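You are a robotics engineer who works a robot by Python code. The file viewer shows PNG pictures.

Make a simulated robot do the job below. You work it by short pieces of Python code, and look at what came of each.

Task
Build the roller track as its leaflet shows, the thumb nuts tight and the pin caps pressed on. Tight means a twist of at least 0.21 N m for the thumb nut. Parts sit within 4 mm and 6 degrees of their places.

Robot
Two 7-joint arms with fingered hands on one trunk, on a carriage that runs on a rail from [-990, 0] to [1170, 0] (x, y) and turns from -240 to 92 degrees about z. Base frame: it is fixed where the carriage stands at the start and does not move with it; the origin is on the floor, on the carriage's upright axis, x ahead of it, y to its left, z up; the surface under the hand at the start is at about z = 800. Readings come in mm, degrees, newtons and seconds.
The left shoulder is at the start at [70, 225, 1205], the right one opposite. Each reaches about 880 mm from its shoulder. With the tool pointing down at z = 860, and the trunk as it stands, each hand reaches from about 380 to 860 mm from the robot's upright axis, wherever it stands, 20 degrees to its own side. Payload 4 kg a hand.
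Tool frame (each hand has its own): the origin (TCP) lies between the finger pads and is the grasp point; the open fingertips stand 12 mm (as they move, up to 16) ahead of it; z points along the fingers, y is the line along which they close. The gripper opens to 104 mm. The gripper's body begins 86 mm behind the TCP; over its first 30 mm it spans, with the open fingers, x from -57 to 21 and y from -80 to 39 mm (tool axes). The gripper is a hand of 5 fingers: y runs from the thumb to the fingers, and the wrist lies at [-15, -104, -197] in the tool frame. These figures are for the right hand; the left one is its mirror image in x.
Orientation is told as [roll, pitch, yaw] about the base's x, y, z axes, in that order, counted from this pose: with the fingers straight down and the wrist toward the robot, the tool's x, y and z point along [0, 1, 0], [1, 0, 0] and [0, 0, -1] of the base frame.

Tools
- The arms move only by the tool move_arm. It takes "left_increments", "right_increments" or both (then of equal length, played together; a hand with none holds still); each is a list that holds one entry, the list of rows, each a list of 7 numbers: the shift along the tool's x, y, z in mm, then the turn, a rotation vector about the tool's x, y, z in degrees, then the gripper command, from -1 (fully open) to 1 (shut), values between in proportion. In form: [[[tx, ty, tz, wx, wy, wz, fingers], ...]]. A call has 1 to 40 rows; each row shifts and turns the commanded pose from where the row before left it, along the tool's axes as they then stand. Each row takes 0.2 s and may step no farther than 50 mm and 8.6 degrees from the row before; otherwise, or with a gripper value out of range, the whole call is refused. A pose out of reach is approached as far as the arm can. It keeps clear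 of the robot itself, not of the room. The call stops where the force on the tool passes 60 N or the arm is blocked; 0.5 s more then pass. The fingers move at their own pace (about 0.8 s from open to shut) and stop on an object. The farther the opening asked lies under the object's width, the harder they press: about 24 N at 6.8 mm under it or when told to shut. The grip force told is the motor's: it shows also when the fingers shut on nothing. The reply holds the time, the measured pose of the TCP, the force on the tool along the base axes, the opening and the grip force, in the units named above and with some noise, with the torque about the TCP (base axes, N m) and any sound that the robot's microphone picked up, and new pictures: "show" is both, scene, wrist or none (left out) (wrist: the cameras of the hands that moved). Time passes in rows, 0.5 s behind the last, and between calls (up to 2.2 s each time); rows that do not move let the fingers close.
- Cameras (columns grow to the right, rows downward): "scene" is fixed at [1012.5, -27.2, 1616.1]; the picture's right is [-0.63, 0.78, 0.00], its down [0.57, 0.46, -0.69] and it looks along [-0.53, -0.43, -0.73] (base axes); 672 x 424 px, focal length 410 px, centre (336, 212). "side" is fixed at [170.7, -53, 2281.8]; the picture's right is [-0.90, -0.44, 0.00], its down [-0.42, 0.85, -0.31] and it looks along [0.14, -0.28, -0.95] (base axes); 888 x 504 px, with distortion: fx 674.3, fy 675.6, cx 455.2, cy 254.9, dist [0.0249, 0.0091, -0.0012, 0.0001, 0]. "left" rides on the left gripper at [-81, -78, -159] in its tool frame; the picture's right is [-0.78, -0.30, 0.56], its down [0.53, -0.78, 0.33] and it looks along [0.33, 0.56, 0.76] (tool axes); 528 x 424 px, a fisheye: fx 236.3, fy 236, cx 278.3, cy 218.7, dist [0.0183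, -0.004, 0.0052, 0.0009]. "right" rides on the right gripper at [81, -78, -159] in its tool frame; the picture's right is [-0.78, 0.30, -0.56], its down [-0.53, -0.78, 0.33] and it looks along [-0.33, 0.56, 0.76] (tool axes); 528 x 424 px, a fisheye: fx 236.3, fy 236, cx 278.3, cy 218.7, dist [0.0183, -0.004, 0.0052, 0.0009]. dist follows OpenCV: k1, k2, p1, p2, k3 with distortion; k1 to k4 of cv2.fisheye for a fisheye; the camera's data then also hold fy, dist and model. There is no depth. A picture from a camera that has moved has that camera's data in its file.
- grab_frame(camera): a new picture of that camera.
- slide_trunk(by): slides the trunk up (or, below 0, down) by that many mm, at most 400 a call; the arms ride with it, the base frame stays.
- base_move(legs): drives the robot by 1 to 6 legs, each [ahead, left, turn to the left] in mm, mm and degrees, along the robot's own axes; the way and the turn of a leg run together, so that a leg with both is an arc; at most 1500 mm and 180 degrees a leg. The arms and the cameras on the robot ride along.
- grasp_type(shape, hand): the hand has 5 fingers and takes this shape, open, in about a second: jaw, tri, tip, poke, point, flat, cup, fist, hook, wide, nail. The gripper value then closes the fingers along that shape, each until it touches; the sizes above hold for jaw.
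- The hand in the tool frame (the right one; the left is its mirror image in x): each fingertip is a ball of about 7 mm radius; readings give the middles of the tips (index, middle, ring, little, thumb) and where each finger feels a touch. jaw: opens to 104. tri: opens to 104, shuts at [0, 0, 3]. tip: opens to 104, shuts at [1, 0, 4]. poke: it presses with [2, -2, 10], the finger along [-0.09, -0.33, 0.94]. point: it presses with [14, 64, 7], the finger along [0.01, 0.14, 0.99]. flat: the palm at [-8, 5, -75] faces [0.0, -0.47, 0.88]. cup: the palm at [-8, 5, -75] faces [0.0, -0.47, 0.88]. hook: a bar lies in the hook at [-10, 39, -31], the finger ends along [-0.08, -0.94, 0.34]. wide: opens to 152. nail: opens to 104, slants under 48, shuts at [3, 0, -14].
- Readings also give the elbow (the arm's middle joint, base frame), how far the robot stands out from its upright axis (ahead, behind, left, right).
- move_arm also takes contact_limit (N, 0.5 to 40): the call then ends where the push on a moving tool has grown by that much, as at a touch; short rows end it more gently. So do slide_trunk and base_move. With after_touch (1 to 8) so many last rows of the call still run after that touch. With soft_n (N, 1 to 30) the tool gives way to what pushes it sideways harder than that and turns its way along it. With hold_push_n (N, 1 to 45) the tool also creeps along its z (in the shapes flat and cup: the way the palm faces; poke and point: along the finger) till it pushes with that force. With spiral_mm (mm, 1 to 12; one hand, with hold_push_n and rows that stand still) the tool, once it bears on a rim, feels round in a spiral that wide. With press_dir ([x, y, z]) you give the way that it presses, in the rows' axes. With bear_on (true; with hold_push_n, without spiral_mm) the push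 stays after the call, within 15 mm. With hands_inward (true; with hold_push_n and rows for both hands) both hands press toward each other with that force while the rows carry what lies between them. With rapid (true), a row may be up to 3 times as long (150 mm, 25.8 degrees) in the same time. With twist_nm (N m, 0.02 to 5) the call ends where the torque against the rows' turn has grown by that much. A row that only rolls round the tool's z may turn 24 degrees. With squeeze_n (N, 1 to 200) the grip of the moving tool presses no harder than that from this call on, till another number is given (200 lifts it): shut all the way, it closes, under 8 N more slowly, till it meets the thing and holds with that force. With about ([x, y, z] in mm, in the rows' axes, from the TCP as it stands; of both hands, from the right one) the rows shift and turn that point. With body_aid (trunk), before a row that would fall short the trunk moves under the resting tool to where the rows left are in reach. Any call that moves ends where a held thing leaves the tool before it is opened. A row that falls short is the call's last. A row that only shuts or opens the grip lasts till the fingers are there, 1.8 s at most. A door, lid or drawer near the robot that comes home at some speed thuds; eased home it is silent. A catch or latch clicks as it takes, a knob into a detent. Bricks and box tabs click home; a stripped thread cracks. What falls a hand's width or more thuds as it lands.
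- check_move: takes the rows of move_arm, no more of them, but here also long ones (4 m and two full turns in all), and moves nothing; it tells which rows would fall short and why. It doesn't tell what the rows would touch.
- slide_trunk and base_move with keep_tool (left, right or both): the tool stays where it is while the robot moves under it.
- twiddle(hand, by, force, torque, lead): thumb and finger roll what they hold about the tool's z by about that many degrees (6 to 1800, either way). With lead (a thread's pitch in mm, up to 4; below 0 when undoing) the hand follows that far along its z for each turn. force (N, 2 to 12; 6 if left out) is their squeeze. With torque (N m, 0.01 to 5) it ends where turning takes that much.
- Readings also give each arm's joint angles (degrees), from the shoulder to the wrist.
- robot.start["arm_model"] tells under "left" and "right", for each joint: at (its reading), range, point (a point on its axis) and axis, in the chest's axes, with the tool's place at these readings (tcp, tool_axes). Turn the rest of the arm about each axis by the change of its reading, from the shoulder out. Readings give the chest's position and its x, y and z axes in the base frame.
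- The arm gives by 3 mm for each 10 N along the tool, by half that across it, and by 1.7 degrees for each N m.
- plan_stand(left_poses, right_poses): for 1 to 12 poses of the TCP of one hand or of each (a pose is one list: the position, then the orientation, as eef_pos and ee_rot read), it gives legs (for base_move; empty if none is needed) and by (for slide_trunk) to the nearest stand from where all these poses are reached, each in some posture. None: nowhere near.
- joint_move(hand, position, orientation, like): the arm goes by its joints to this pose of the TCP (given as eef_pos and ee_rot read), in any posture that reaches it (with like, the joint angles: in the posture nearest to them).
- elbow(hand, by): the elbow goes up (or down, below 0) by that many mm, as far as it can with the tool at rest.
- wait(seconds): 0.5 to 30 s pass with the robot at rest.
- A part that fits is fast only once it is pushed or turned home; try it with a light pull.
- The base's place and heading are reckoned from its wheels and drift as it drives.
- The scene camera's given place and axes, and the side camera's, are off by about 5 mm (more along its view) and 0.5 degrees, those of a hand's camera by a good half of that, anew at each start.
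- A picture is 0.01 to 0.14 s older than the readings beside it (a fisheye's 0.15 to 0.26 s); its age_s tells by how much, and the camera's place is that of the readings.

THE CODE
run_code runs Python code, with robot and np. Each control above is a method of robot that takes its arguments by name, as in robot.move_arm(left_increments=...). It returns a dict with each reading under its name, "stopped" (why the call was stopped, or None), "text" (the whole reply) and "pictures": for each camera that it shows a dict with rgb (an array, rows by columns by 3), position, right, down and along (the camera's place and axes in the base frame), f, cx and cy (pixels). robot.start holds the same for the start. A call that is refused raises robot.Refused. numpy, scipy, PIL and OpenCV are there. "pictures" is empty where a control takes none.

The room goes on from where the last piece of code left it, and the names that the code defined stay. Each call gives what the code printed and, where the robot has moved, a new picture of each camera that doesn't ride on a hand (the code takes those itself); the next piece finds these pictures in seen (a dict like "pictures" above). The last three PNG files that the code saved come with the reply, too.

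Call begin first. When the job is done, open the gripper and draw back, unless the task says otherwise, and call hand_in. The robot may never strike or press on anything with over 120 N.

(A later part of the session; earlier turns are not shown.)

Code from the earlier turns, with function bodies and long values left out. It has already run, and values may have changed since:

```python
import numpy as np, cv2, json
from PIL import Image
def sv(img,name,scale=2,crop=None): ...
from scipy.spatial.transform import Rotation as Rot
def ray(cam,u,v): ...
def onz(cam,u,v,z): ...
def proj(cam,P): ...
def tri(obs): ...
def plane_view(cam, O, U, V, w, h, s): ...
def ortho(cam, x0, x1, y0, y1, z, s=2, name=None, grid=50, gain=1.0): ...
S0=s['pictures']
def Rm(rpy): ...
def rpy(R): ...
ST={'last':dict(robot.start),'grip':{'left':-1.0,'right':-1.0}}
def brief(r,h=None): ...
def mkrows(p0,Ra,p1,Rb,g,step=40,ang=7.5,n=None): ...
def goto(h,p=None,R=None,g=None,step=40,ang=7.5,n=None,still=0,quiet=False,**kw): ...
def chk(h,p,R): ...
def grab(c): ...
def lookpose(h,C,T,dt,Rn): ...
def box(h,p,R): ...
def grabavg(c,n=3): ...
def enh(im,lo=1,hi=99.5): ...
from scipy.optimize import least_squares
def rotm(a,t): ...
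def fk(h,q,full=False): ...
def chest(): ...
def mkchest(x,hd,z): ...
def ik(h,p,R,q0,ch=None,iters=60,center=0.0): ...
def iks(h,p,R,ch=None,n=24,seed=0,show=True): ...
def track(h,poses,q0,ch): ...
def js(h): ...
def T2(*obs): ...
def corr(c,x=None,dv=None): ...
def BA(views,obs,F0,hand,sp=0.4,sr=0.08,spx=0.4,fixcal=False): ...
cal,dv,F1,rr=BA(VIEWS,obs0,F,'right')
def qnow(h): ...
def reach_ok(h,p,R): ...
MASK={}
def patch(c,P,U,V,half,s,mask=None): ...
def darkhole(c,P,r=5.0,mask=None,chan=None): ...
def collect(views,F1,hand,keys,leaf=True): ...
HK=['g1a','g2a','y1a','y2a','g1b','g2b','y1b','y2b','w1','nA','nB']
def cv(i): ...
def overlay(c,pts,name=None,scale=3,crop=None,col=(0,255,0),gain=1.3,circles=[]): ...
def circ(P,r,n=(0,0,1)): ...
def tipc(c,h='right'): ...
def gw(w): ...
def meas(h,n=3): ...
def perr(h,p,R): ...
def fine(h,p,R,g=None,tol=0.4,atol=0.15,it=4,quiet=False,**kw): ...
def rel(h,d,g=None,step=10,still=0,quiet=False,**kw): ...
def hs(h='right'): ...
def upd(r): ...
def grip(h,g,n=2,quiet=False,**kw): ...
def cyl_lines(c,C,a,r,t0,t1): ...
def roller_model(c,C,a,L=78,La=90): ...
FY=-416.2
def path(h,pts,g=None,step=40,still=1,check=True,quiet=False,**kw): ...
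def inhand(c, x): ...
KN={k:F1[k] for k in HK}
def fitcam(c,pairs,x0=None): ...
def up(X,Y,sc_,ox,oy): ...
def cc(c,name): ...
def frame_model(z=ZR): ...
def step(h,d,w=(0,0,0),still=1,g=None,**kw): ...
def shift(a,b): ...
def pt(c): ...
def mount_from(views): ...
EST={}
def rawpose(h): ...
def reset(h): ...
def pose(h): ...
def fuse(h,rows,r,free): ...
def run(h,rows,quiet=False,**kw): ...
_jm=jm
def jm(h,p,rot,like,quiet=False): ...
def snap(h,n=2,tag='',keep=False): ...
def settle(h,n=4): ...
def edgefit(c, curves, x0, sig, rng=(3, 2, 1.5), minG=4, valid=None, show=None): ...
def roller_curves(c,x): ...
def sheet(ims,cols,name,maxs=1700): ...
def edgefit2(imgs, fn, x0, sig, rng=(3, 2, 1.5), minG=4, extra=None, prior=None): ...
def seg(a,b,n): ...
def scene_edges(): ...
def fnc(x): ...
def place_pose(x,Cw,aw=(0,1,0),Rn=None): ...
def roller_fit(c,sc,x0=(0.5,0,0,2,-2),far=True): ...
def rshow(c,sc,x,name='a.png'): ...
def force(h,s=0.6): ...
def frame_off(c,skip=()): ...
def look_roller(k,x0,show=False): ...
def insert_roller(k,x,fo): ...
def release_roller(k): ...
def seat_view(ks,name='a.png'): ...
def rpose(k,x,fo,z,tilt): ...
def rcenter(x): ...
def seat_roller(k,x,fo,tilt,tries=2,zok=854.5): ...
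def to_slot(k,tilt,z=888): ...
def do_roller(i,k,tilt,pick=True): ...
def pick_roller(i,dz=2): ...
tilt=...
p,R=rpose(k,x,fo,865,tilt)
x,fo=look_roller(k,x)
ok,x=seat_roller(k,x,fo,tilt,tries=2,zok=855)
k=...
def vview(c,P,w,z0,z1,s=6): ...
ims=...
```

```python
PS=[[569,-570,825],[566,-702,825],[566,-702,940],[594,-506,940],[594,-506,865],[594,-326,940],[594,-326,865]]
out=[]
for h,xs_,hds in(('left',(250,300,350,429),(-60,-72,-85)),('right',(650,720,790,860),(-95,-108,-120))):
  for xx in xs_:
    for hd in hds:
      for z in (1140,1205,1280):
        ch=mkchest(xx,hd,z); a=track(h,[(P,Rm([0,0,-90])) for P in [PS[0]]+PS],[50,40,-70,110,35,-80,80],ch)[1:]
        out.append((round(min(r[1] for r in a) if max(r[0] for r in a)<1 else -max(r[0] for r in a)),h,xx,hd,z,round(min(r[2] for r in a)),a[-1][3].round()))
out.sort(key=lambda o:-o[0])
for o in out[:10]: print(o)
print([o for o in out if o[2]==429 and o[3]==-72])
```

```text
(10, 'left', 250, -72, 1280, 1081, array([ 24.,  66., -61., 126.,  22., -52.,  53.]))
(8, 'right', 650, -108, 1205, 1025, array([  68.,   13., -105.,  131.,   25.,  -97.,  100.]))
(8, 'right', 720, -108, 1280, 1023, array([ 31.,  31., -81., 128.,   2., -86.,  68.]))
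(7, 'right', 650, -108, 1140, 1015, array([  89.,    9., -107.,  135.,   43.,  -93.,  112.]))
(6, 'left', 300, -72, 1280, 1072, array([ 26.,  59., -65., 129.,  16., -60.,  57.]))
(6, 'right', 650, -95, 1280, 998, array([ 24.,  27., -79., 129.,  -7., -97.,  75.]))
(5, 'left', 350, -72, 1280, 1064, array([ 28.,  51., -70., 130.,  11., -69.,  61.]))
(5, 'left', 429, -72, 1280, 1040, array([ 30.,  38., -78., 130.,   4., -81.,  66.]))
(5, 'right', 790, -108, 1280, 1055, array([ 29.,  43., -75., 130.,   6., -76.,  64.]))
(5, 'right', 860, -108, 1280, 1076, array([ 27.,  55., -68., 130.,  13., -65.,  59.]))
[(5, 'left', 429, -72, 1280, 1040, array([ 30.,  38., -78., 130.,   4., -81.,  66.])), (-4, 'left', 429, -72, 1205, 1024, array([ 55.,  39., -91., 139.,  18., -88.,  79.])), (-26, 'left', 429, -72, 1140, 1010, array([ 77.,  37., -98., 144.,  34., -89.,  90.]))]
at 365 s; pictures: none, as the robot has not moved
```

```python
PS=[[569,-570,825],[567,-658,825],[567,-658,950],[594,-506,950],[594,-506,865],[594,-326,950],[594,-326,865]]
out=[]
for xx in (150,220,290,360,430):
    for hd in (-40,-25,-10,5,20):
      for z in (1140,1205):
        ch=mkchest(xx,hd,z); a=track('right',[(P,Rm([0,0,90])) for P in [PS[0]]+PS],[55,40,-66,100,90,-70,-40],ch)[1:]
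        out.append((round(min(r[1] for r in a) if max(r[0] for r in a)<1 else -max(r[0] for r in a)),xx,hd,z,round(min(r[2] for r in a)),a[1][3].round(),a[-1][3].round()))
out.sort(key=lambda o:-o[0])
for o in out[:10]: print(o)
```

```text
(15, 220, 5, 1205, 1134, array([  16.,   79.,  -36.,   39.,  125.,  -95., -136.]), array([ 45.,  92., -72., 114., 121., -52., -83.]))
(13, 290, 5, 1205, 1200, array([  48.,   92.,  -97.,   53.,  151.,  -84., -146.]), array([ 54., 102., -88., 124., 120., -46., -86.]))
(11, 360, -10, 1205, 1158, array([  22.,   83.,  -48.,   60.,  126.,  -89., -134.]), array([ 35.,  89., -64., 128., 110., -53., -78.]))
(9, 290, -10, 1205, 1109, array([  35.,   70.,  -43.,   49.,  111.,  -98., -129.]), array([ 27.,  75., -46., 117., 105., -66., -72.]))
(9, 290, 20, 1205, 1110, array([ 120.,  123., -123.,   47.,  106., -103., -141.]), array([  71.,  125., -112.,  127.,  123.,  -48.,  -97.]))
(9, 360, -25, 1205, 1099, array([  55.,   60.,  -65.,   50.,  110.,  -99., -129.]), array([ 47.,  64., -66., 119., 102., -70., -71.]))
(9, 430, -25, 1205, 1117, array([  43.,   70.,  -56.,   61.,  111.,  -97., -130.]), array([ 36.,  76., -60., 129., 102., -66., -74.]))
(8, 220, 20, 1205, 1094, array([ 141.,  115., -131.,   35.,   96., -107., -140.]), array([  74.,  115., -108.,  118.,  125.,  -50.,  -92.]))
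(8, 290, -25, 1205, 1083, array([  64.,   46.,  -67.,   31.,  105., -102., -133.]), array([ 54.,  53., -69., 107., 103., -73., -71.]))
(8, 290, 5, 1140, 1144, array([  77.,  100., -106.,   60.,  135.,  -92., -135.]), array([ 67., 107., -88., 129., 121., -58., -80.]))
at 365 s; pictures: none, as the robot has not moved
```

```python
print('bench corner on +y side',onz(S0['left'],405/2,340/2,0),onz(S0['left'],450/2,655/2,0))
WT=dict(R=np.eye(3),t=np.zeros(3))   # readings -> world
def rawpose(h):
    L=ST['last']; return WT['R']@np.array(L[h+'_eef_pos'],float)+WT['t'],WT['R']@Rm(L[h+'_ee_rot'])
def chest():
    L=ST['last']; return WT['R']@np.array(L['chest position'],float)+WT['t'],WT['R']@np.array(L['chest axes'],float).T
def jm(h,p,rot,like,quiet=False):
    rot=np.array(rot,float); R=Rm(rot) if rot.shape==(3,) else rot; p=np.array(p,float)
    r=_jm(h,WT['R'].T@(p-WT['t']),WT['R'].T@R,like,quiet)
    EST[h]=dict(p=p,R=R,v=0.2,va=0.01)
    if r.get('stopped') or np.linalg.norm(rawpose(h)[0]-p)>4: reset(h)
    return r
def drive(x,hd):
    cp,cR=chest(); h0=np.degrees(np.arctan2(cR[1,0],cR[0,0])); d=x-cp[0]
    legs=[]
    if abs(hd-h0)>0.5: legs.append([0,0,float(hd-h0)])
    if abs(d)>3: legs.append([float(d*np.cos(np.radians(hd))),float(-d*np.sin(np.radians(hd))),0])
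    r=upd(robot.base_move(legs=legs)); reset('left'); reset('right'); print(r['robot x, y, heading'],r.get('stopped'),chest()[0]); brief(r); return r
goto('right',[420,-450,1010],[0,0,15],still=1); js('right')
r=drive(330,0); js('right')
for P in ([568,-614,825],[566,-702,825],[594,-326,940]):
    print(P); iks('right',P,[0,0,90],n=16)
```

```text
bench corner on +y side [2680.23 1045.4     0.  ] [ 926.44 1111.23    0.  ]
right t 366.1 p [419.3, -451.2, 1010.5] r [-0.4, -0.1, 15.1] F [-0.4, 0.6, 0.1] T [0.0, -0.01, 0.01] w 31.4 g 0.1
right q [58.9, 56.0, -51.4, 120.0, 98.8, -76.0, -29.5] elbow [34.6, -392.3, 1108.4]
[330.6, 5.1, 0.0] None [ 330.4    0.3 1202.2]
left t 371.0 p [732.2, 495.1, 1079.6] r [0.0, 0.0, -0.2] F [-0.3, 0.2, -0.6] T [0.01, 0.05, 0.03] w 103.8 g 0.1
right t 371.0 p [754.7, -149.1, 1010.0] r [-0.5, 0.1, 86.9] F [0.2, -0.3, -0.6] T [0.0, -0.03, 0.01] w 31.4 g 0.1
right q [58.9, 56.0, -51.4, 120.1, 98.7, -75.9, -29.5] elbow [579.4, -497.2, 1108.3]
[568, -614, 825]
  mg 44 [ -6. 101. -51.  72. -22.  71.  34.] elbow [ 418. -562. 1248.]
  mg 41 [ 30.  98. -78.  72. -33.  74.  40.] elbow [ 391. -564. 1228.]
  mg 23 [  58.   98. -100.   72.  141.  -76. -137.] elbow [ 377. -564. 1213.]
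  mg 22 [ 91.  40. 125.  72.  66.  92. -15.] elbow [ 650. -457. 1195.]
  mg 17 [-42.  66.  37.  72. -73.  98.  57.] elbow [ 327. -540. 1097.]
[566, -702, 825]
  mg 22 [ 35.  85. -77.  39. -37.  93.  30.] elbow [ 431. -562. 1166.]
  mg 20 [ 10.  84. -45.  39. -44.  95.  32.] elbow [ 423. -561. 1156.]
  mg 13 [  -9.   76.   -1.   39.  111. -102. -143.] elbow [ 407. -554. 1117.]
  mg 9 [ 72.  53. 124.  39.  79. 106.  -4.] elbow [ 581. -505. 1133.]
[594, -326, 940]
  mg 11 [-38.  59.  40. 133. -75.  89. 115.] elbow [ 311. -523. 1065.]
  mg 11 [ 112.   -9.  121.  133. -105.  -89.  157.] elbow [ 719. -190. 1319.]
  mg 11 [  6. 119. -42. 133. -33.  40.  78.] elbow [ 398. -527. 1359.]
  mg 11 [ 49. 107. -71. 133. -56.  55.  99.] elbow [ 341. -555. 1262.]
  mg 11 [-36.  58.  39. 133. 104. -91. -65.] elbow [ 312. -519. 1056.]
at 371 s; pictures: scene, side
```

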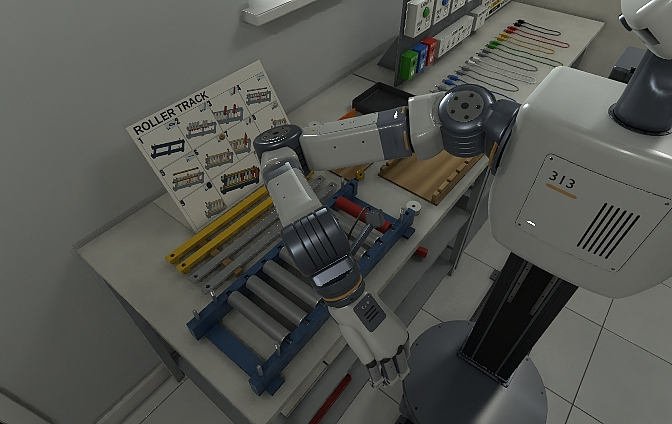

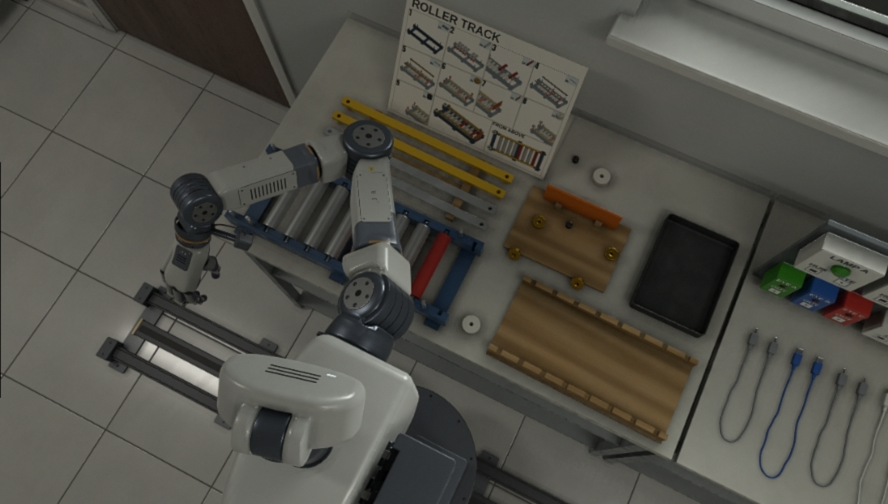

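```python
def register(views,keys,apply=True,show=True):
    obs=[]
    for n,c in enumerate(views):
        for k in keys:
            d=c['position']-KN[k]
            if np.linalg.norm(d)>520 or d[2]/np.linalg.norm(d)<0.5: continue
            o=darkhole(c,KN[k],5,MASK[c['hand']])
            if o is None or np.linalg.norm(o[0]-KN[k])>7 or not 3<o[1]<6.3: continue
            obs.append((n,k,proj(c,o[0]),o[0]-KN[k]))
    if show:
        for o in obs: print('  ',o[0],o[1],o[3])
    cp=chest()[0]*[1,1,0]
    def tr(x): R=Rot.from_euler('z',x[3],degrees=True).as_matrix(); return R,cp-R@cp+x[:3]
    def f(x):
        R,t=tr(x); return np.r_[np.concatenate([(proj(views[n],R.T@(KN[k]-t))-q)/0.4 for n,k,q,_ in obs]),x/np.array([5,2,0.5,1])]
    s=least_squares(f,np.zeros(4),loss='soft_l1'); print('reg',s.x,'n',len(obs),'rms',np.sqrt(np.mean(f(s.x)[:-4]**2))*0.4)
    if apply:
        R,t=tr(s.x); WT['R']=R@WT['R']; WT['t']=R@WT['t']+t
        for h in EST: EST[h]['p']=R@EST[h]['p']+t; EST[h]['R']=R@EST[h]['R']
    return s.x
RV=[]
for P in ([800,-470,950],[650,-520,950],[520,-520,950]):
    r=path('right',[(P,[0,0,90])],g=-1.0,still=2,quiet=True); js('right'); settle('right',4); RV.append(snap('right',2))
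xr=register(RV,HK)
sv(RV[1]['rgb'],'a.png',2)
```

```text
right q [50.0, 73.3, -46.5, 75.8, 115.7, -92.5, -90.1] elbow [491.4, -547.5, 1138.8]
right q [34.2, 103.4, -55.7, 92.6, 138.3, -78.9, -110.0] elbow [372.2, -561.0, 1256.7]
right q [39.0, 122.7, -77.5, 107.1, 145.6, -71.1, -127.2] elbow [295.4, -521.6, 1334.7]
   0 g1b [1.63 0.08 0.  ]
   0 g2b [ 2.18 -0.58  0.  ]
   1 g1b [ 2.26 -0.38  0.  ]
   1 g2b [ 2.67 -1.2   0.  ]
   1 y1b [ 2.79 -0.93  0.  ]
   1 w1 [1.06 0.36 0.  ]
   2 g1a [1.58 1.03 0.  ]
   2 g2a [1.95 0.95 0.  ]
   2 y1a [1.47 1.13 0.  ]
   2 g1b [0.34 0.21 0.  ]
   2 g2b [ 0.32 -0.46  0.  ]
   2 y1b [1.07 0.15 0.  ]
   2 w1 [1.6  0.63 0.  ]
reg [-3.06 -0.81 -0.13  0.13] n 13 rms 0.3629764763132932
at 384 s; pictures: scene, side, a.png
```

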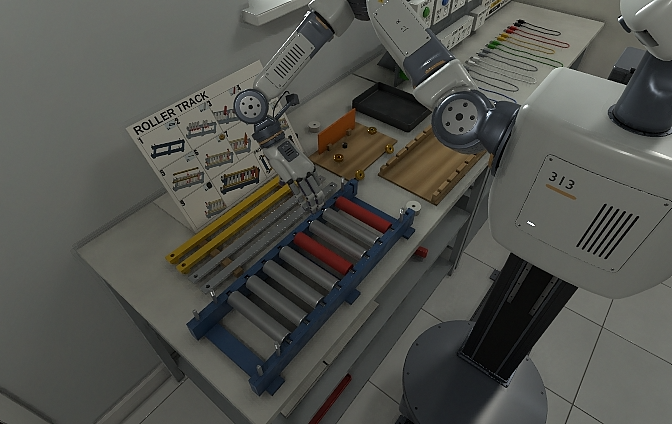

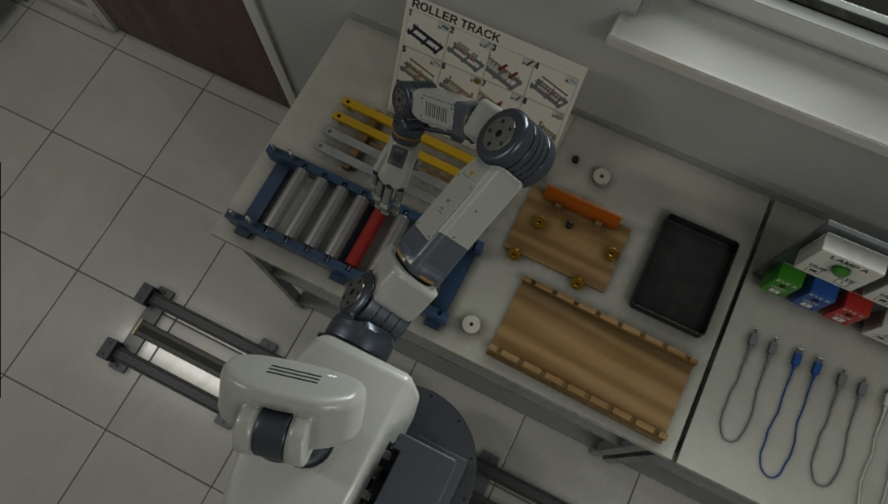

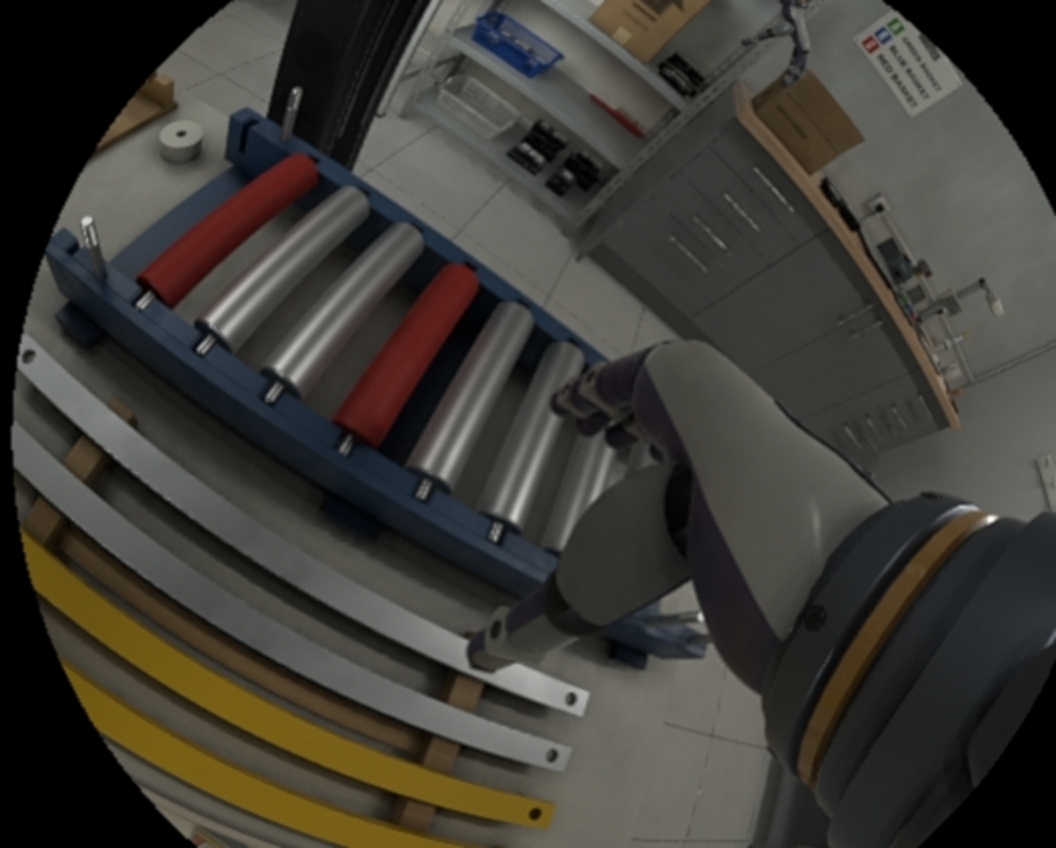

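```python
def strip_pose(ka,kb,tilt):
    A,B=KN[ka],KN[kb]; C=(A+B)/2; yaw=np.degrees(np.arctan2(B[1]-A[1],B[0]-A[0]))
    return C,Rm([0,tilt,90+yaw])
C,Rs=strip_pose('g2a','g2b',-2); P=np.array([C[0]-1,C[1]+0.4,826.2])
r=path('right',[(P+[0,0,120],Rs),(P+[0,0,30],Rs)],g=gw(28),step=25,still=2); js('right'); settle('right',4)
goto('right',P+[0,0,25],Rs,still=2,quiet=True)
c=snap('right',2)
def strip_model(A,B,w=10,e=15,r=4.8,n=None):
    A=np.array(A,float);B=np.array(B,float); u=(B-A)/np.linalg.norm(B-A); v=np.cross([0,0,1] if n is None else n,u); v/=np.linalg.norm(v); nn=np.cross(u,v)
    return [seg(A-u*e+s*w*v,B+u*e+s*w*v,40) for s in(1,-1)]+[seg(A-u*e+w*v,A-u*e-w*v,3),seg(B+u*e+w*v,B+u*e-w*v,3),circ(A,r,nn),circ(B,r,nn)]
_=overlay(c,strip_model(KN['g2a'],KN['g2b'])+strip_model(KN['g1a'],KN['g1b'])+tipc(c),'a.png',3.5,(20,80,400,370))
```

```text
right t 388.1 p [566.3, -614.8, 857.0] r [0.4, -1.8, 88.5] F [-0.5, 0.5, -0.2] T [-0.03, -0.03, 0.04] w 27.8 g 0.0
right q [36.4, 100.0, -80.3, 73.0, 147.1, -78.4, -137.1] elbow [377.4, -560.7, 1237.2]
at 391 s; pictures: scene, side, a.png
```

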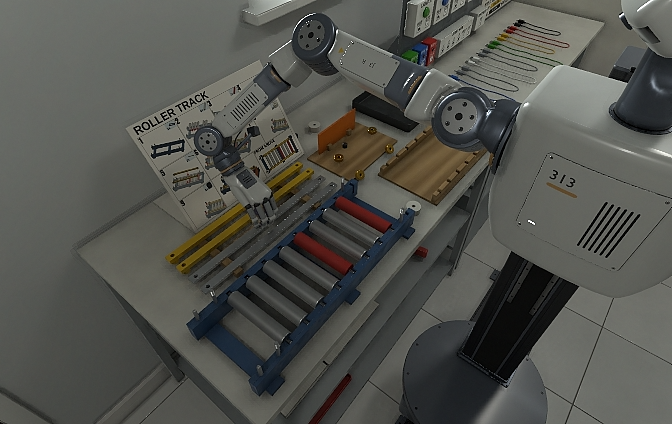

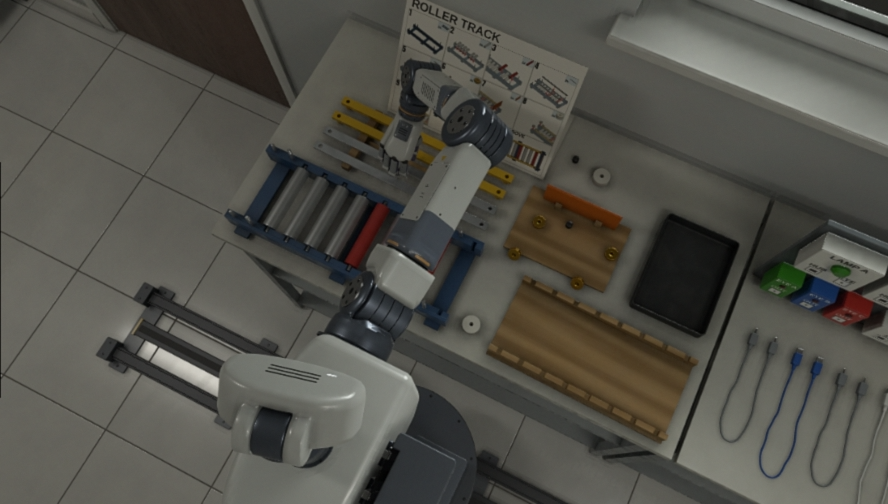

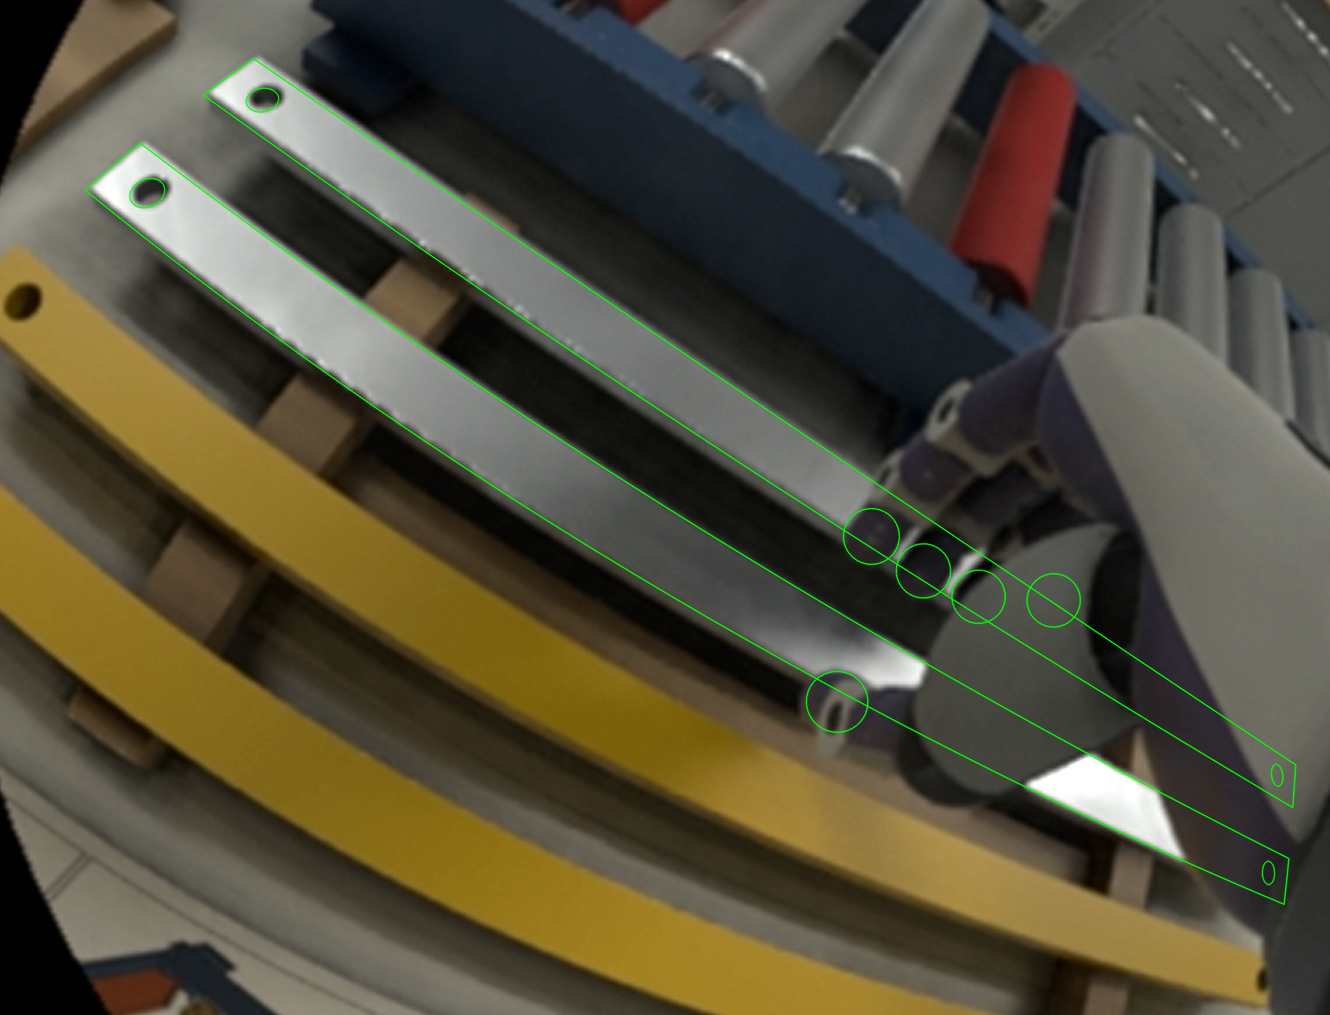

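```python
Rs2=Rot.from_euler('z',1.2,degrees=True).as_matrix()@Rs
goto('right',P+[0,0,20],Rs2,quiet=True)
r=goto('right',P,Rs2,step=3,contact_limit=3); hs()
if not r.get('stopped'):
    grip('right',gw(18),2); grip('right',1.0,3); hs()
    rel('right',[0,0,8],step=2,still=2); hs()
c=snap('right',2); _=overlay(c,strip_model(KN['g1a'],KN['g1b']),'a.png',3,(20,80,400,370))
```

```text
right t 393.4 p [569.0, -612.0, 826.9] r [0.0, -2.2, 89.8] F [0.3, -1.6, 2.7] T [0.1, -0.07, -0.04] w 27.8 g 0.1
  tips [[5.9, 20.9, 4.3], [-11.2, 20.4, 3.9], [-27.1, 20.7, 0.5], [-42.0, 24.4, -11.9], [-0.1, -22.4, 2.9]] touch [None, [-10.8, 32.8, 3.1], None, None, None]
right t 394.6 p [569.1, -612.6, 825.6] r [0.1, -2.1, 90.1] F [-0.7, -0.3, -0.8] T [0.01, 0.04, 0.06] w 19.5 g 9.1
right t 395.4 p [569.2, -612.8, 825.6] r [0.1, -2.1, 90.1] F [-0.2, -1.5, 1.1] T [-0.01, 0.0, 0.03] w 16.7 g 24.0
  tips [[5.1, 16.2, 4.4], [-10.9, 15.6, 3.0], [-26.6, 14.8, 0.3], [-42.3, 12.7, -12.1], [1.5, -12.8, 2.2]] touch [[5.7, 12.3, 3.7], [-11.3, 11.1, 2.8], [-26.5, 10.1, 0.7], None, [-0.1, -9.7, 2.1]]
right t 396.6 p [567.3, -612.8, 833.9] r [0.1, -2.1, 90.0] F [-0.1, 0.7, -2.1] T [-0.02, 0.02, -0.01] w 15.9 g 23.4
  tips [[5.1, 16.2, 4.4], [-12.3, 14.9, 4.5], [-27.5, 14.4, 0.0], [-42.3, 12.7, -12.1], [1.5, -12.8, 2.2]] touch [[6.1, 12.4, 2.9], [-11.4, 9.1, 3.5], [-27.6, 9.4, 0.7], None, [0.9, -8.9, 0.8]]
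at 397 s; pictures: scene, side, a.png
```

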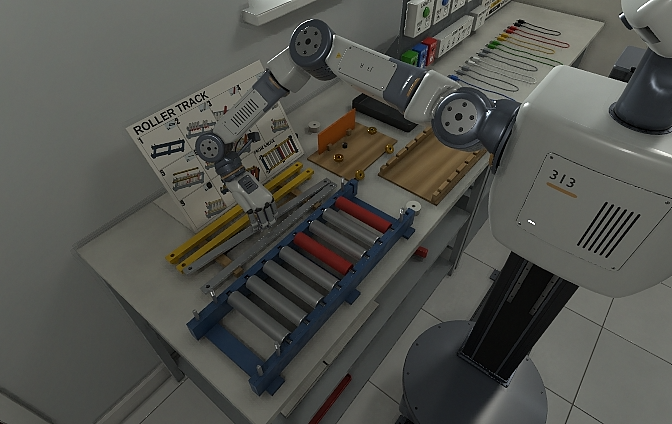

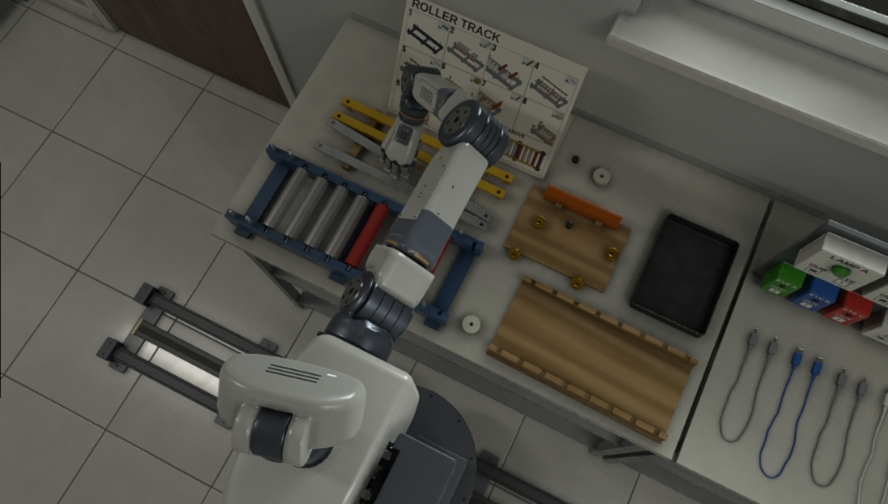

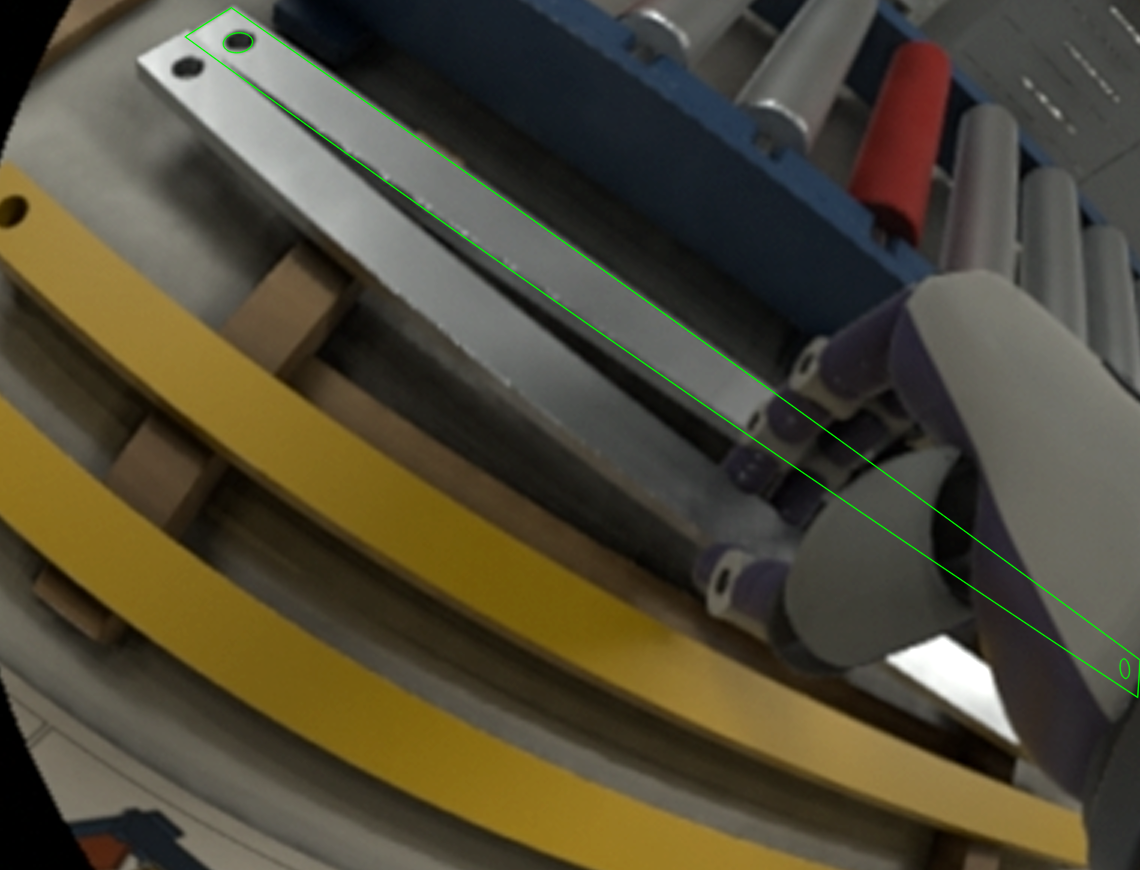

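```python
p0,R_=pose('right')
r=path('right',[(p0+[0,0,25],Rm([0,-2,93])),([575,-600,945],Rm([0,-2,96]))],step=10,still=1); hs()
r=path('right',[([594,-326,945],Rm([0,-2,96]))],step=20,still=3); hs(); js('right')
settle('right',4)
c=snap('right',3); sc=cc(grabavg('scene',4),'scene')
STUD={'Na':np.array([379.1,FY+90,906.5]),'Nb':np.array([808.9,FY+90,906.5]),'Fa':np.array([379.1,FY-90,906.5]),'Fb':np.array([808.9,FY-90,906.5])}
def stud_model(c,k): 
    S=STUD[k]; return cyl_lines(c,S,[0,0,1],4,-49,0)
i1=overlay(c,stud_model(c,'Na'),None,3,(20,60,400,370)); i2=overlay(sc,stud_model(sc,'Nb')+stud_model(sc,'Na'),None,4.5,(230,160,450,390))
sheet([i1,i2],2,'a.png',1900)
```

```text
right t 399.5 p [577.1, -600.5, 945.8] r [0.0, -1.9, 95.7] F [-0.4, -0.1, -2.0] T [0.03, -0.02, 0.0] w 14.9 g 24.3
  tips [[5.0, 15.5, 4.1], [-11.3, 14.8, 2.2], [-27.5, 14.4, 0.0], [-42.3, 12.7, -12.1], [0.9, -14.3, 2.0]] touch [[5.7, 10.6, 3.6], [-10.1, 9.7, 2.6], [-26.8, 8.7, 0.4], None, [0.2, -8.1, 2.6]]
right t 403.0 p [597.4, -326.1, 944.8] r [0.0, -2.0, 95.7] F [-0.4, -0.2, -1.8] T [0.01, 0.02, 0.01] w 14.9 g 23.9
  tips [[6.4, 14.7, 4.0], [-11.3, 14.8, 2.2], [-28.0, 14.2, -0.2], [-42.3, 12.7, -12.1], [-1.4, -14.6, 2.0]] touch [[6.2, 11.2, 3.7], [-10.9, 10.2, 3.1], [-26.8, 8.9, 1.6], None, [-0.6, -9.2, 2.3]]
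right q [36.6, 106.8, -59.2, 130.5, 130.3, -56.7, -89.3] elbow [355.9, -557.5, 1274.4]
at 405 s; pictures: scene, side, a.png
```

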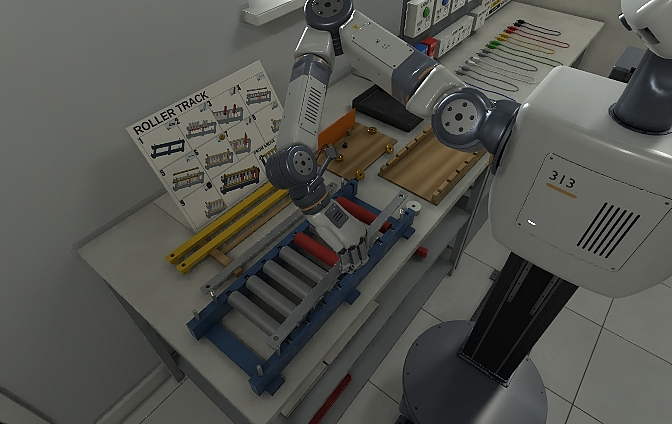

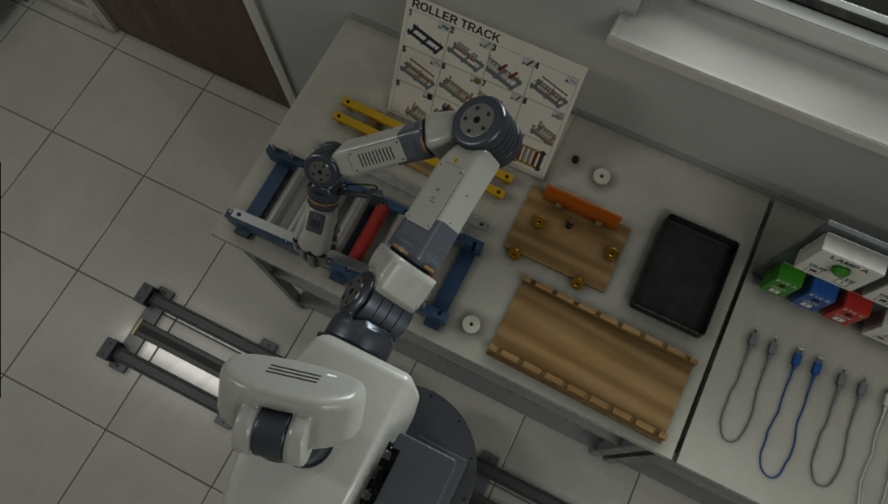

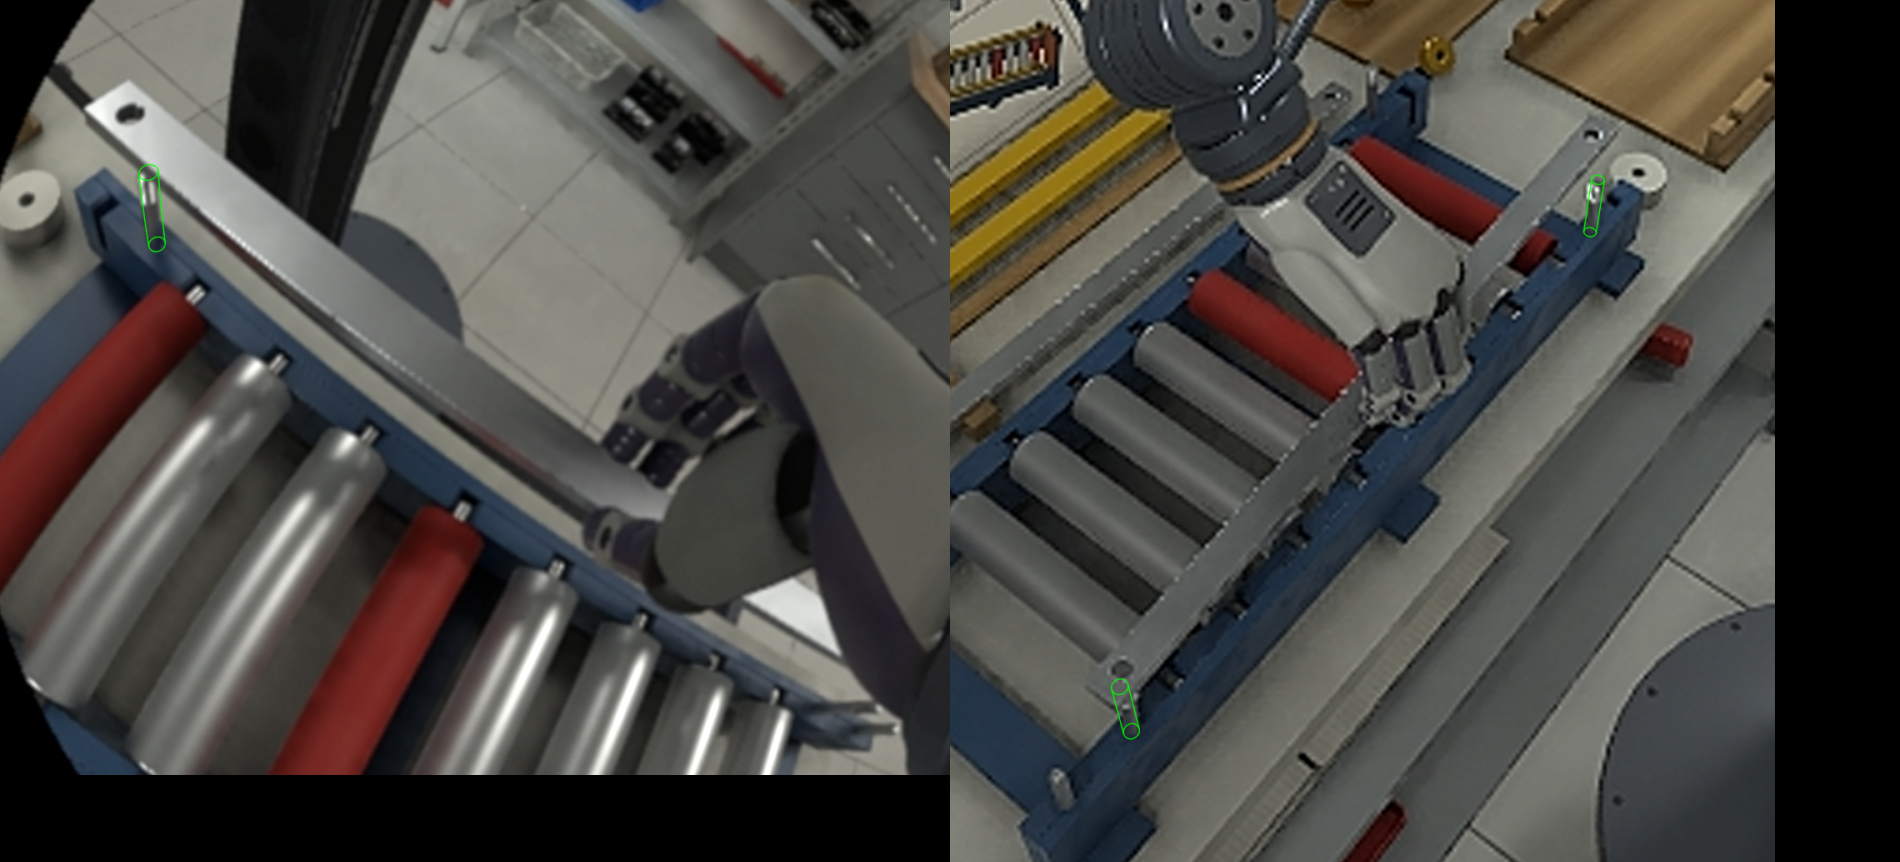

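```python
sd=cc(grabavg('side',3),'side')
A,e=tri([(c,71.7,104.5),(sc,400.5,195.1)]); print(A,e)
B,e=tri([(sd,231.3,213),(sc,275.5,337.7)]); print(B,e,np.linalg.norm(B-A))
HL=429.8
def spose(x):  # centre xyz (top face), yaw, pitch(b up), roll(+y side up) -> A,B,u,v,n
    R=Rot.from_euler('zyx',[0,0,0]).as_matrix(); R=Rot.from_euler('xyz',[x[5],-x[4],x[3]],degrees=True).as_matrix()
    u,v,n=R.T; C=np.array(x[:3]); return C-u*HL/2,C+u*HL/2,u,v,n
def sx(A,B,roll=0):
    d=B-A; return np.r_[(A+B)/2,np.degrees(np.arctan2(d[1],d[0])),np.degrees(np.arctan2(d[2],np.hypot(d[0],d[1]))),roll]
def strip_draw(x,th=4):
    A,B,u,v,n=spose(x); L=strip_model(A,B,n=n)
    return L+[L[0]-n*th,L[1]-n*th]
def sshow(x,c,sc,sd,side='N',name='a.png',th=4,extra=[]):
    A,B,u,v,n=spose(x); M=strip_draw(x,th)+extra; ims=[]
    def crop(cam,P,hw,s): q=proj(cam,P).round().astype(int); x0=max(q[0]-hw,0); y0=max(q[1]-hw,0); return overlay(cam,M+stud_model(cam,side+'a')+stud_model(cam,side+'b'),None,s,(x0,y0,x0+2*hw,y0+2*hw))
    ims=[crop(c,A+u*8,30,7),crop(c,A+u*170,42,5),crop(sc,A+u*5,15,14),crop(sc,B-u*5,21,10)]
    sheet(ims,4,name)
x=sx(A,B,-10); print(x); sshow(x,c,sc,sd)
sheet([cv2.resize(c['rgb'][80:300,40:260],None,fx=4,fy=4,interpolation=cv2.INTER_CUBIC),cv2.resize(sc['rgb'][270:358,255:343],None,fx=10,fy=10,interpolation=cv2.INTER_CUBIC)],2,'b.png')
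```

```text
[ 382.19 -333.81  945.45] [0.3, 0.3]
[ 816.2  -309.23  958.56] [0.4, 0.4] 434.9007100837046
[ 599.2  -321.52  952.      3.24    1.73  -10.  ]
at 405 s; pictures: a.png, b.png
```

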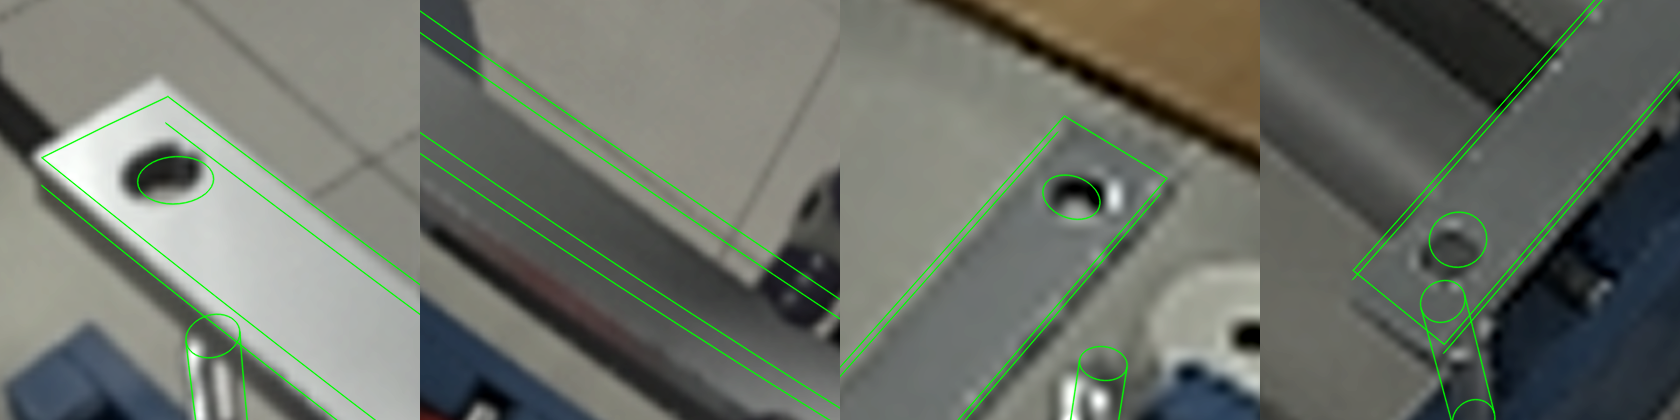

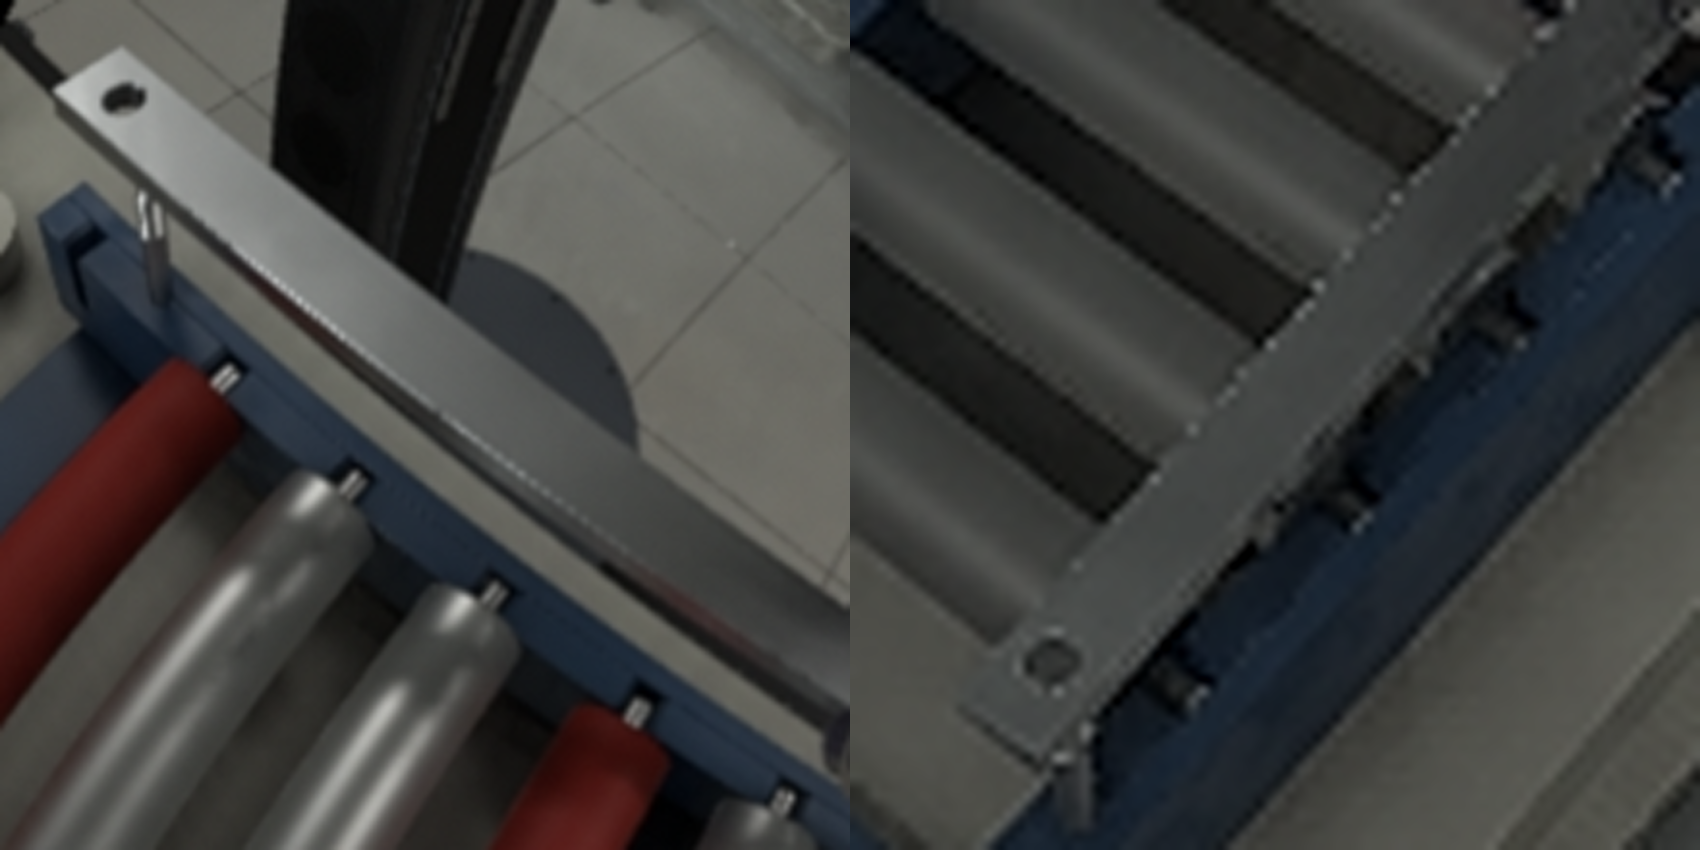

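```python
PIN={'N':np.array([857,FY+90,889.]),'F':np.array([857,FY-90,889.])}
def cropov(cam,P,hw,s,M,gain=1.3):
    q=proj(cam,P).round().astype(int); x0=max(q[0]-hw,0); y0=max(q[1]-hw,0)
    return overlay(cam,M,None,s,(x0,y0,x0+2*hw,y0+2*hw),gain=gain)
def tick(S,r=4): return [circ(S,r)[i:i+3] for i in range(0,38,5)]
ims=[]
for k,vs in(('Na',(2,5,8,21)),('Fa',(1,5,14,19)),('Nb',(10,11,12,9)),('Fb',(11,12,13,10))):
    for i in vs: ims.append(cropov(cv(i),STUD[k],12,10,tick(STUD[k])))
    ims.append(cropov(cc(S0['scene'],'scene'),STUD[k],6,20,tick(STUD[k])))
    ims.append(cropov(cc(seen['scene'],'scene'),STUD[k],6,20,tick(STUD[k])))
sheet(ims,6,'a.png')
```

```text
Python died in this piece (out of memory, or a crash in a library). The names are as they were before it; the robot is as its last call left it.
at 405 s; pictures: none, as the robot has not moved
```

```python
def overlay(c,pts,name=None,scale=3,crop=None,col=(0,255,0),gain=1.3):
    H,W=c['rgb'].shape[:2]
    if crop is None: crop=(0,0,W,H)
    x0,y0,x1,y1=[int(a) for a in crop]; x0=max(x0,0); y0=max(y0,0); sub=c['rgb'][y0:y1,x0:x1]
    if sub.size==0: return np.zeros((10,10,3),np.uint8)
    im=cv2.convertScaleAbs(cv2.resize(sub,None,fx=scale,fy=scale,interpolation=cv2.INTER_CUBIC),alpha=gain)
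    for P in pts:
        P=np.array(P,float); q=np.clip((proj(c,P)-[x0,y0]+.5)*scale-.5,-2e4,2e4)
        if P.ndim==1: cv2.drawMarker(im,tuple(int(round(a)) for a in q),col,cv2.MARKER_CROSS,9,1)
        else: cv2.polylines(im,[np.round(q*16).astype(np.int32)],False,col,1,cv2.LINE_AA,4)
    if name: Image.fromarray(im).save(name)
    return im
PIN={'N':np.array([857,FY+90,889.]),'F':np.array([857,FY-90,889.])}
def cropov(cam,P,hw,s,M,gain=1.3):
    q=proj(cam,P).round().astype(int); x0=max(q[0]-hw,0); y0=max(q[1]-hw,0)
    return overlay(cam,M,None,s,(x0,y0,x0+2*hw,y0+2*hw),gain=gain)
def tick(S,r=4): return [circ(S,r)[i:i+3] for i in range(0,38,5)]
ims=[]
for k,vs in(('Na',(2,5,8,21)),('Fa',(1,5,14,19)),('Nb',(10,11,12,9)),('Fb',(11,12,13,10))):
    for i in vs: ims.append(cropov(cv(i),STUD[k],12,10,tick(STUD[k])))
    ims.append(cropov(cc(S0['scene'],'scene'),STUD[k],6,20,tick(STUD[k])))
    ims.append(cropov(sc,STUD[k],6,20,tick(STUD[k])))
sheet(ims,6,'a.png')
```

```text
at 405 s; pictures: a.png
```

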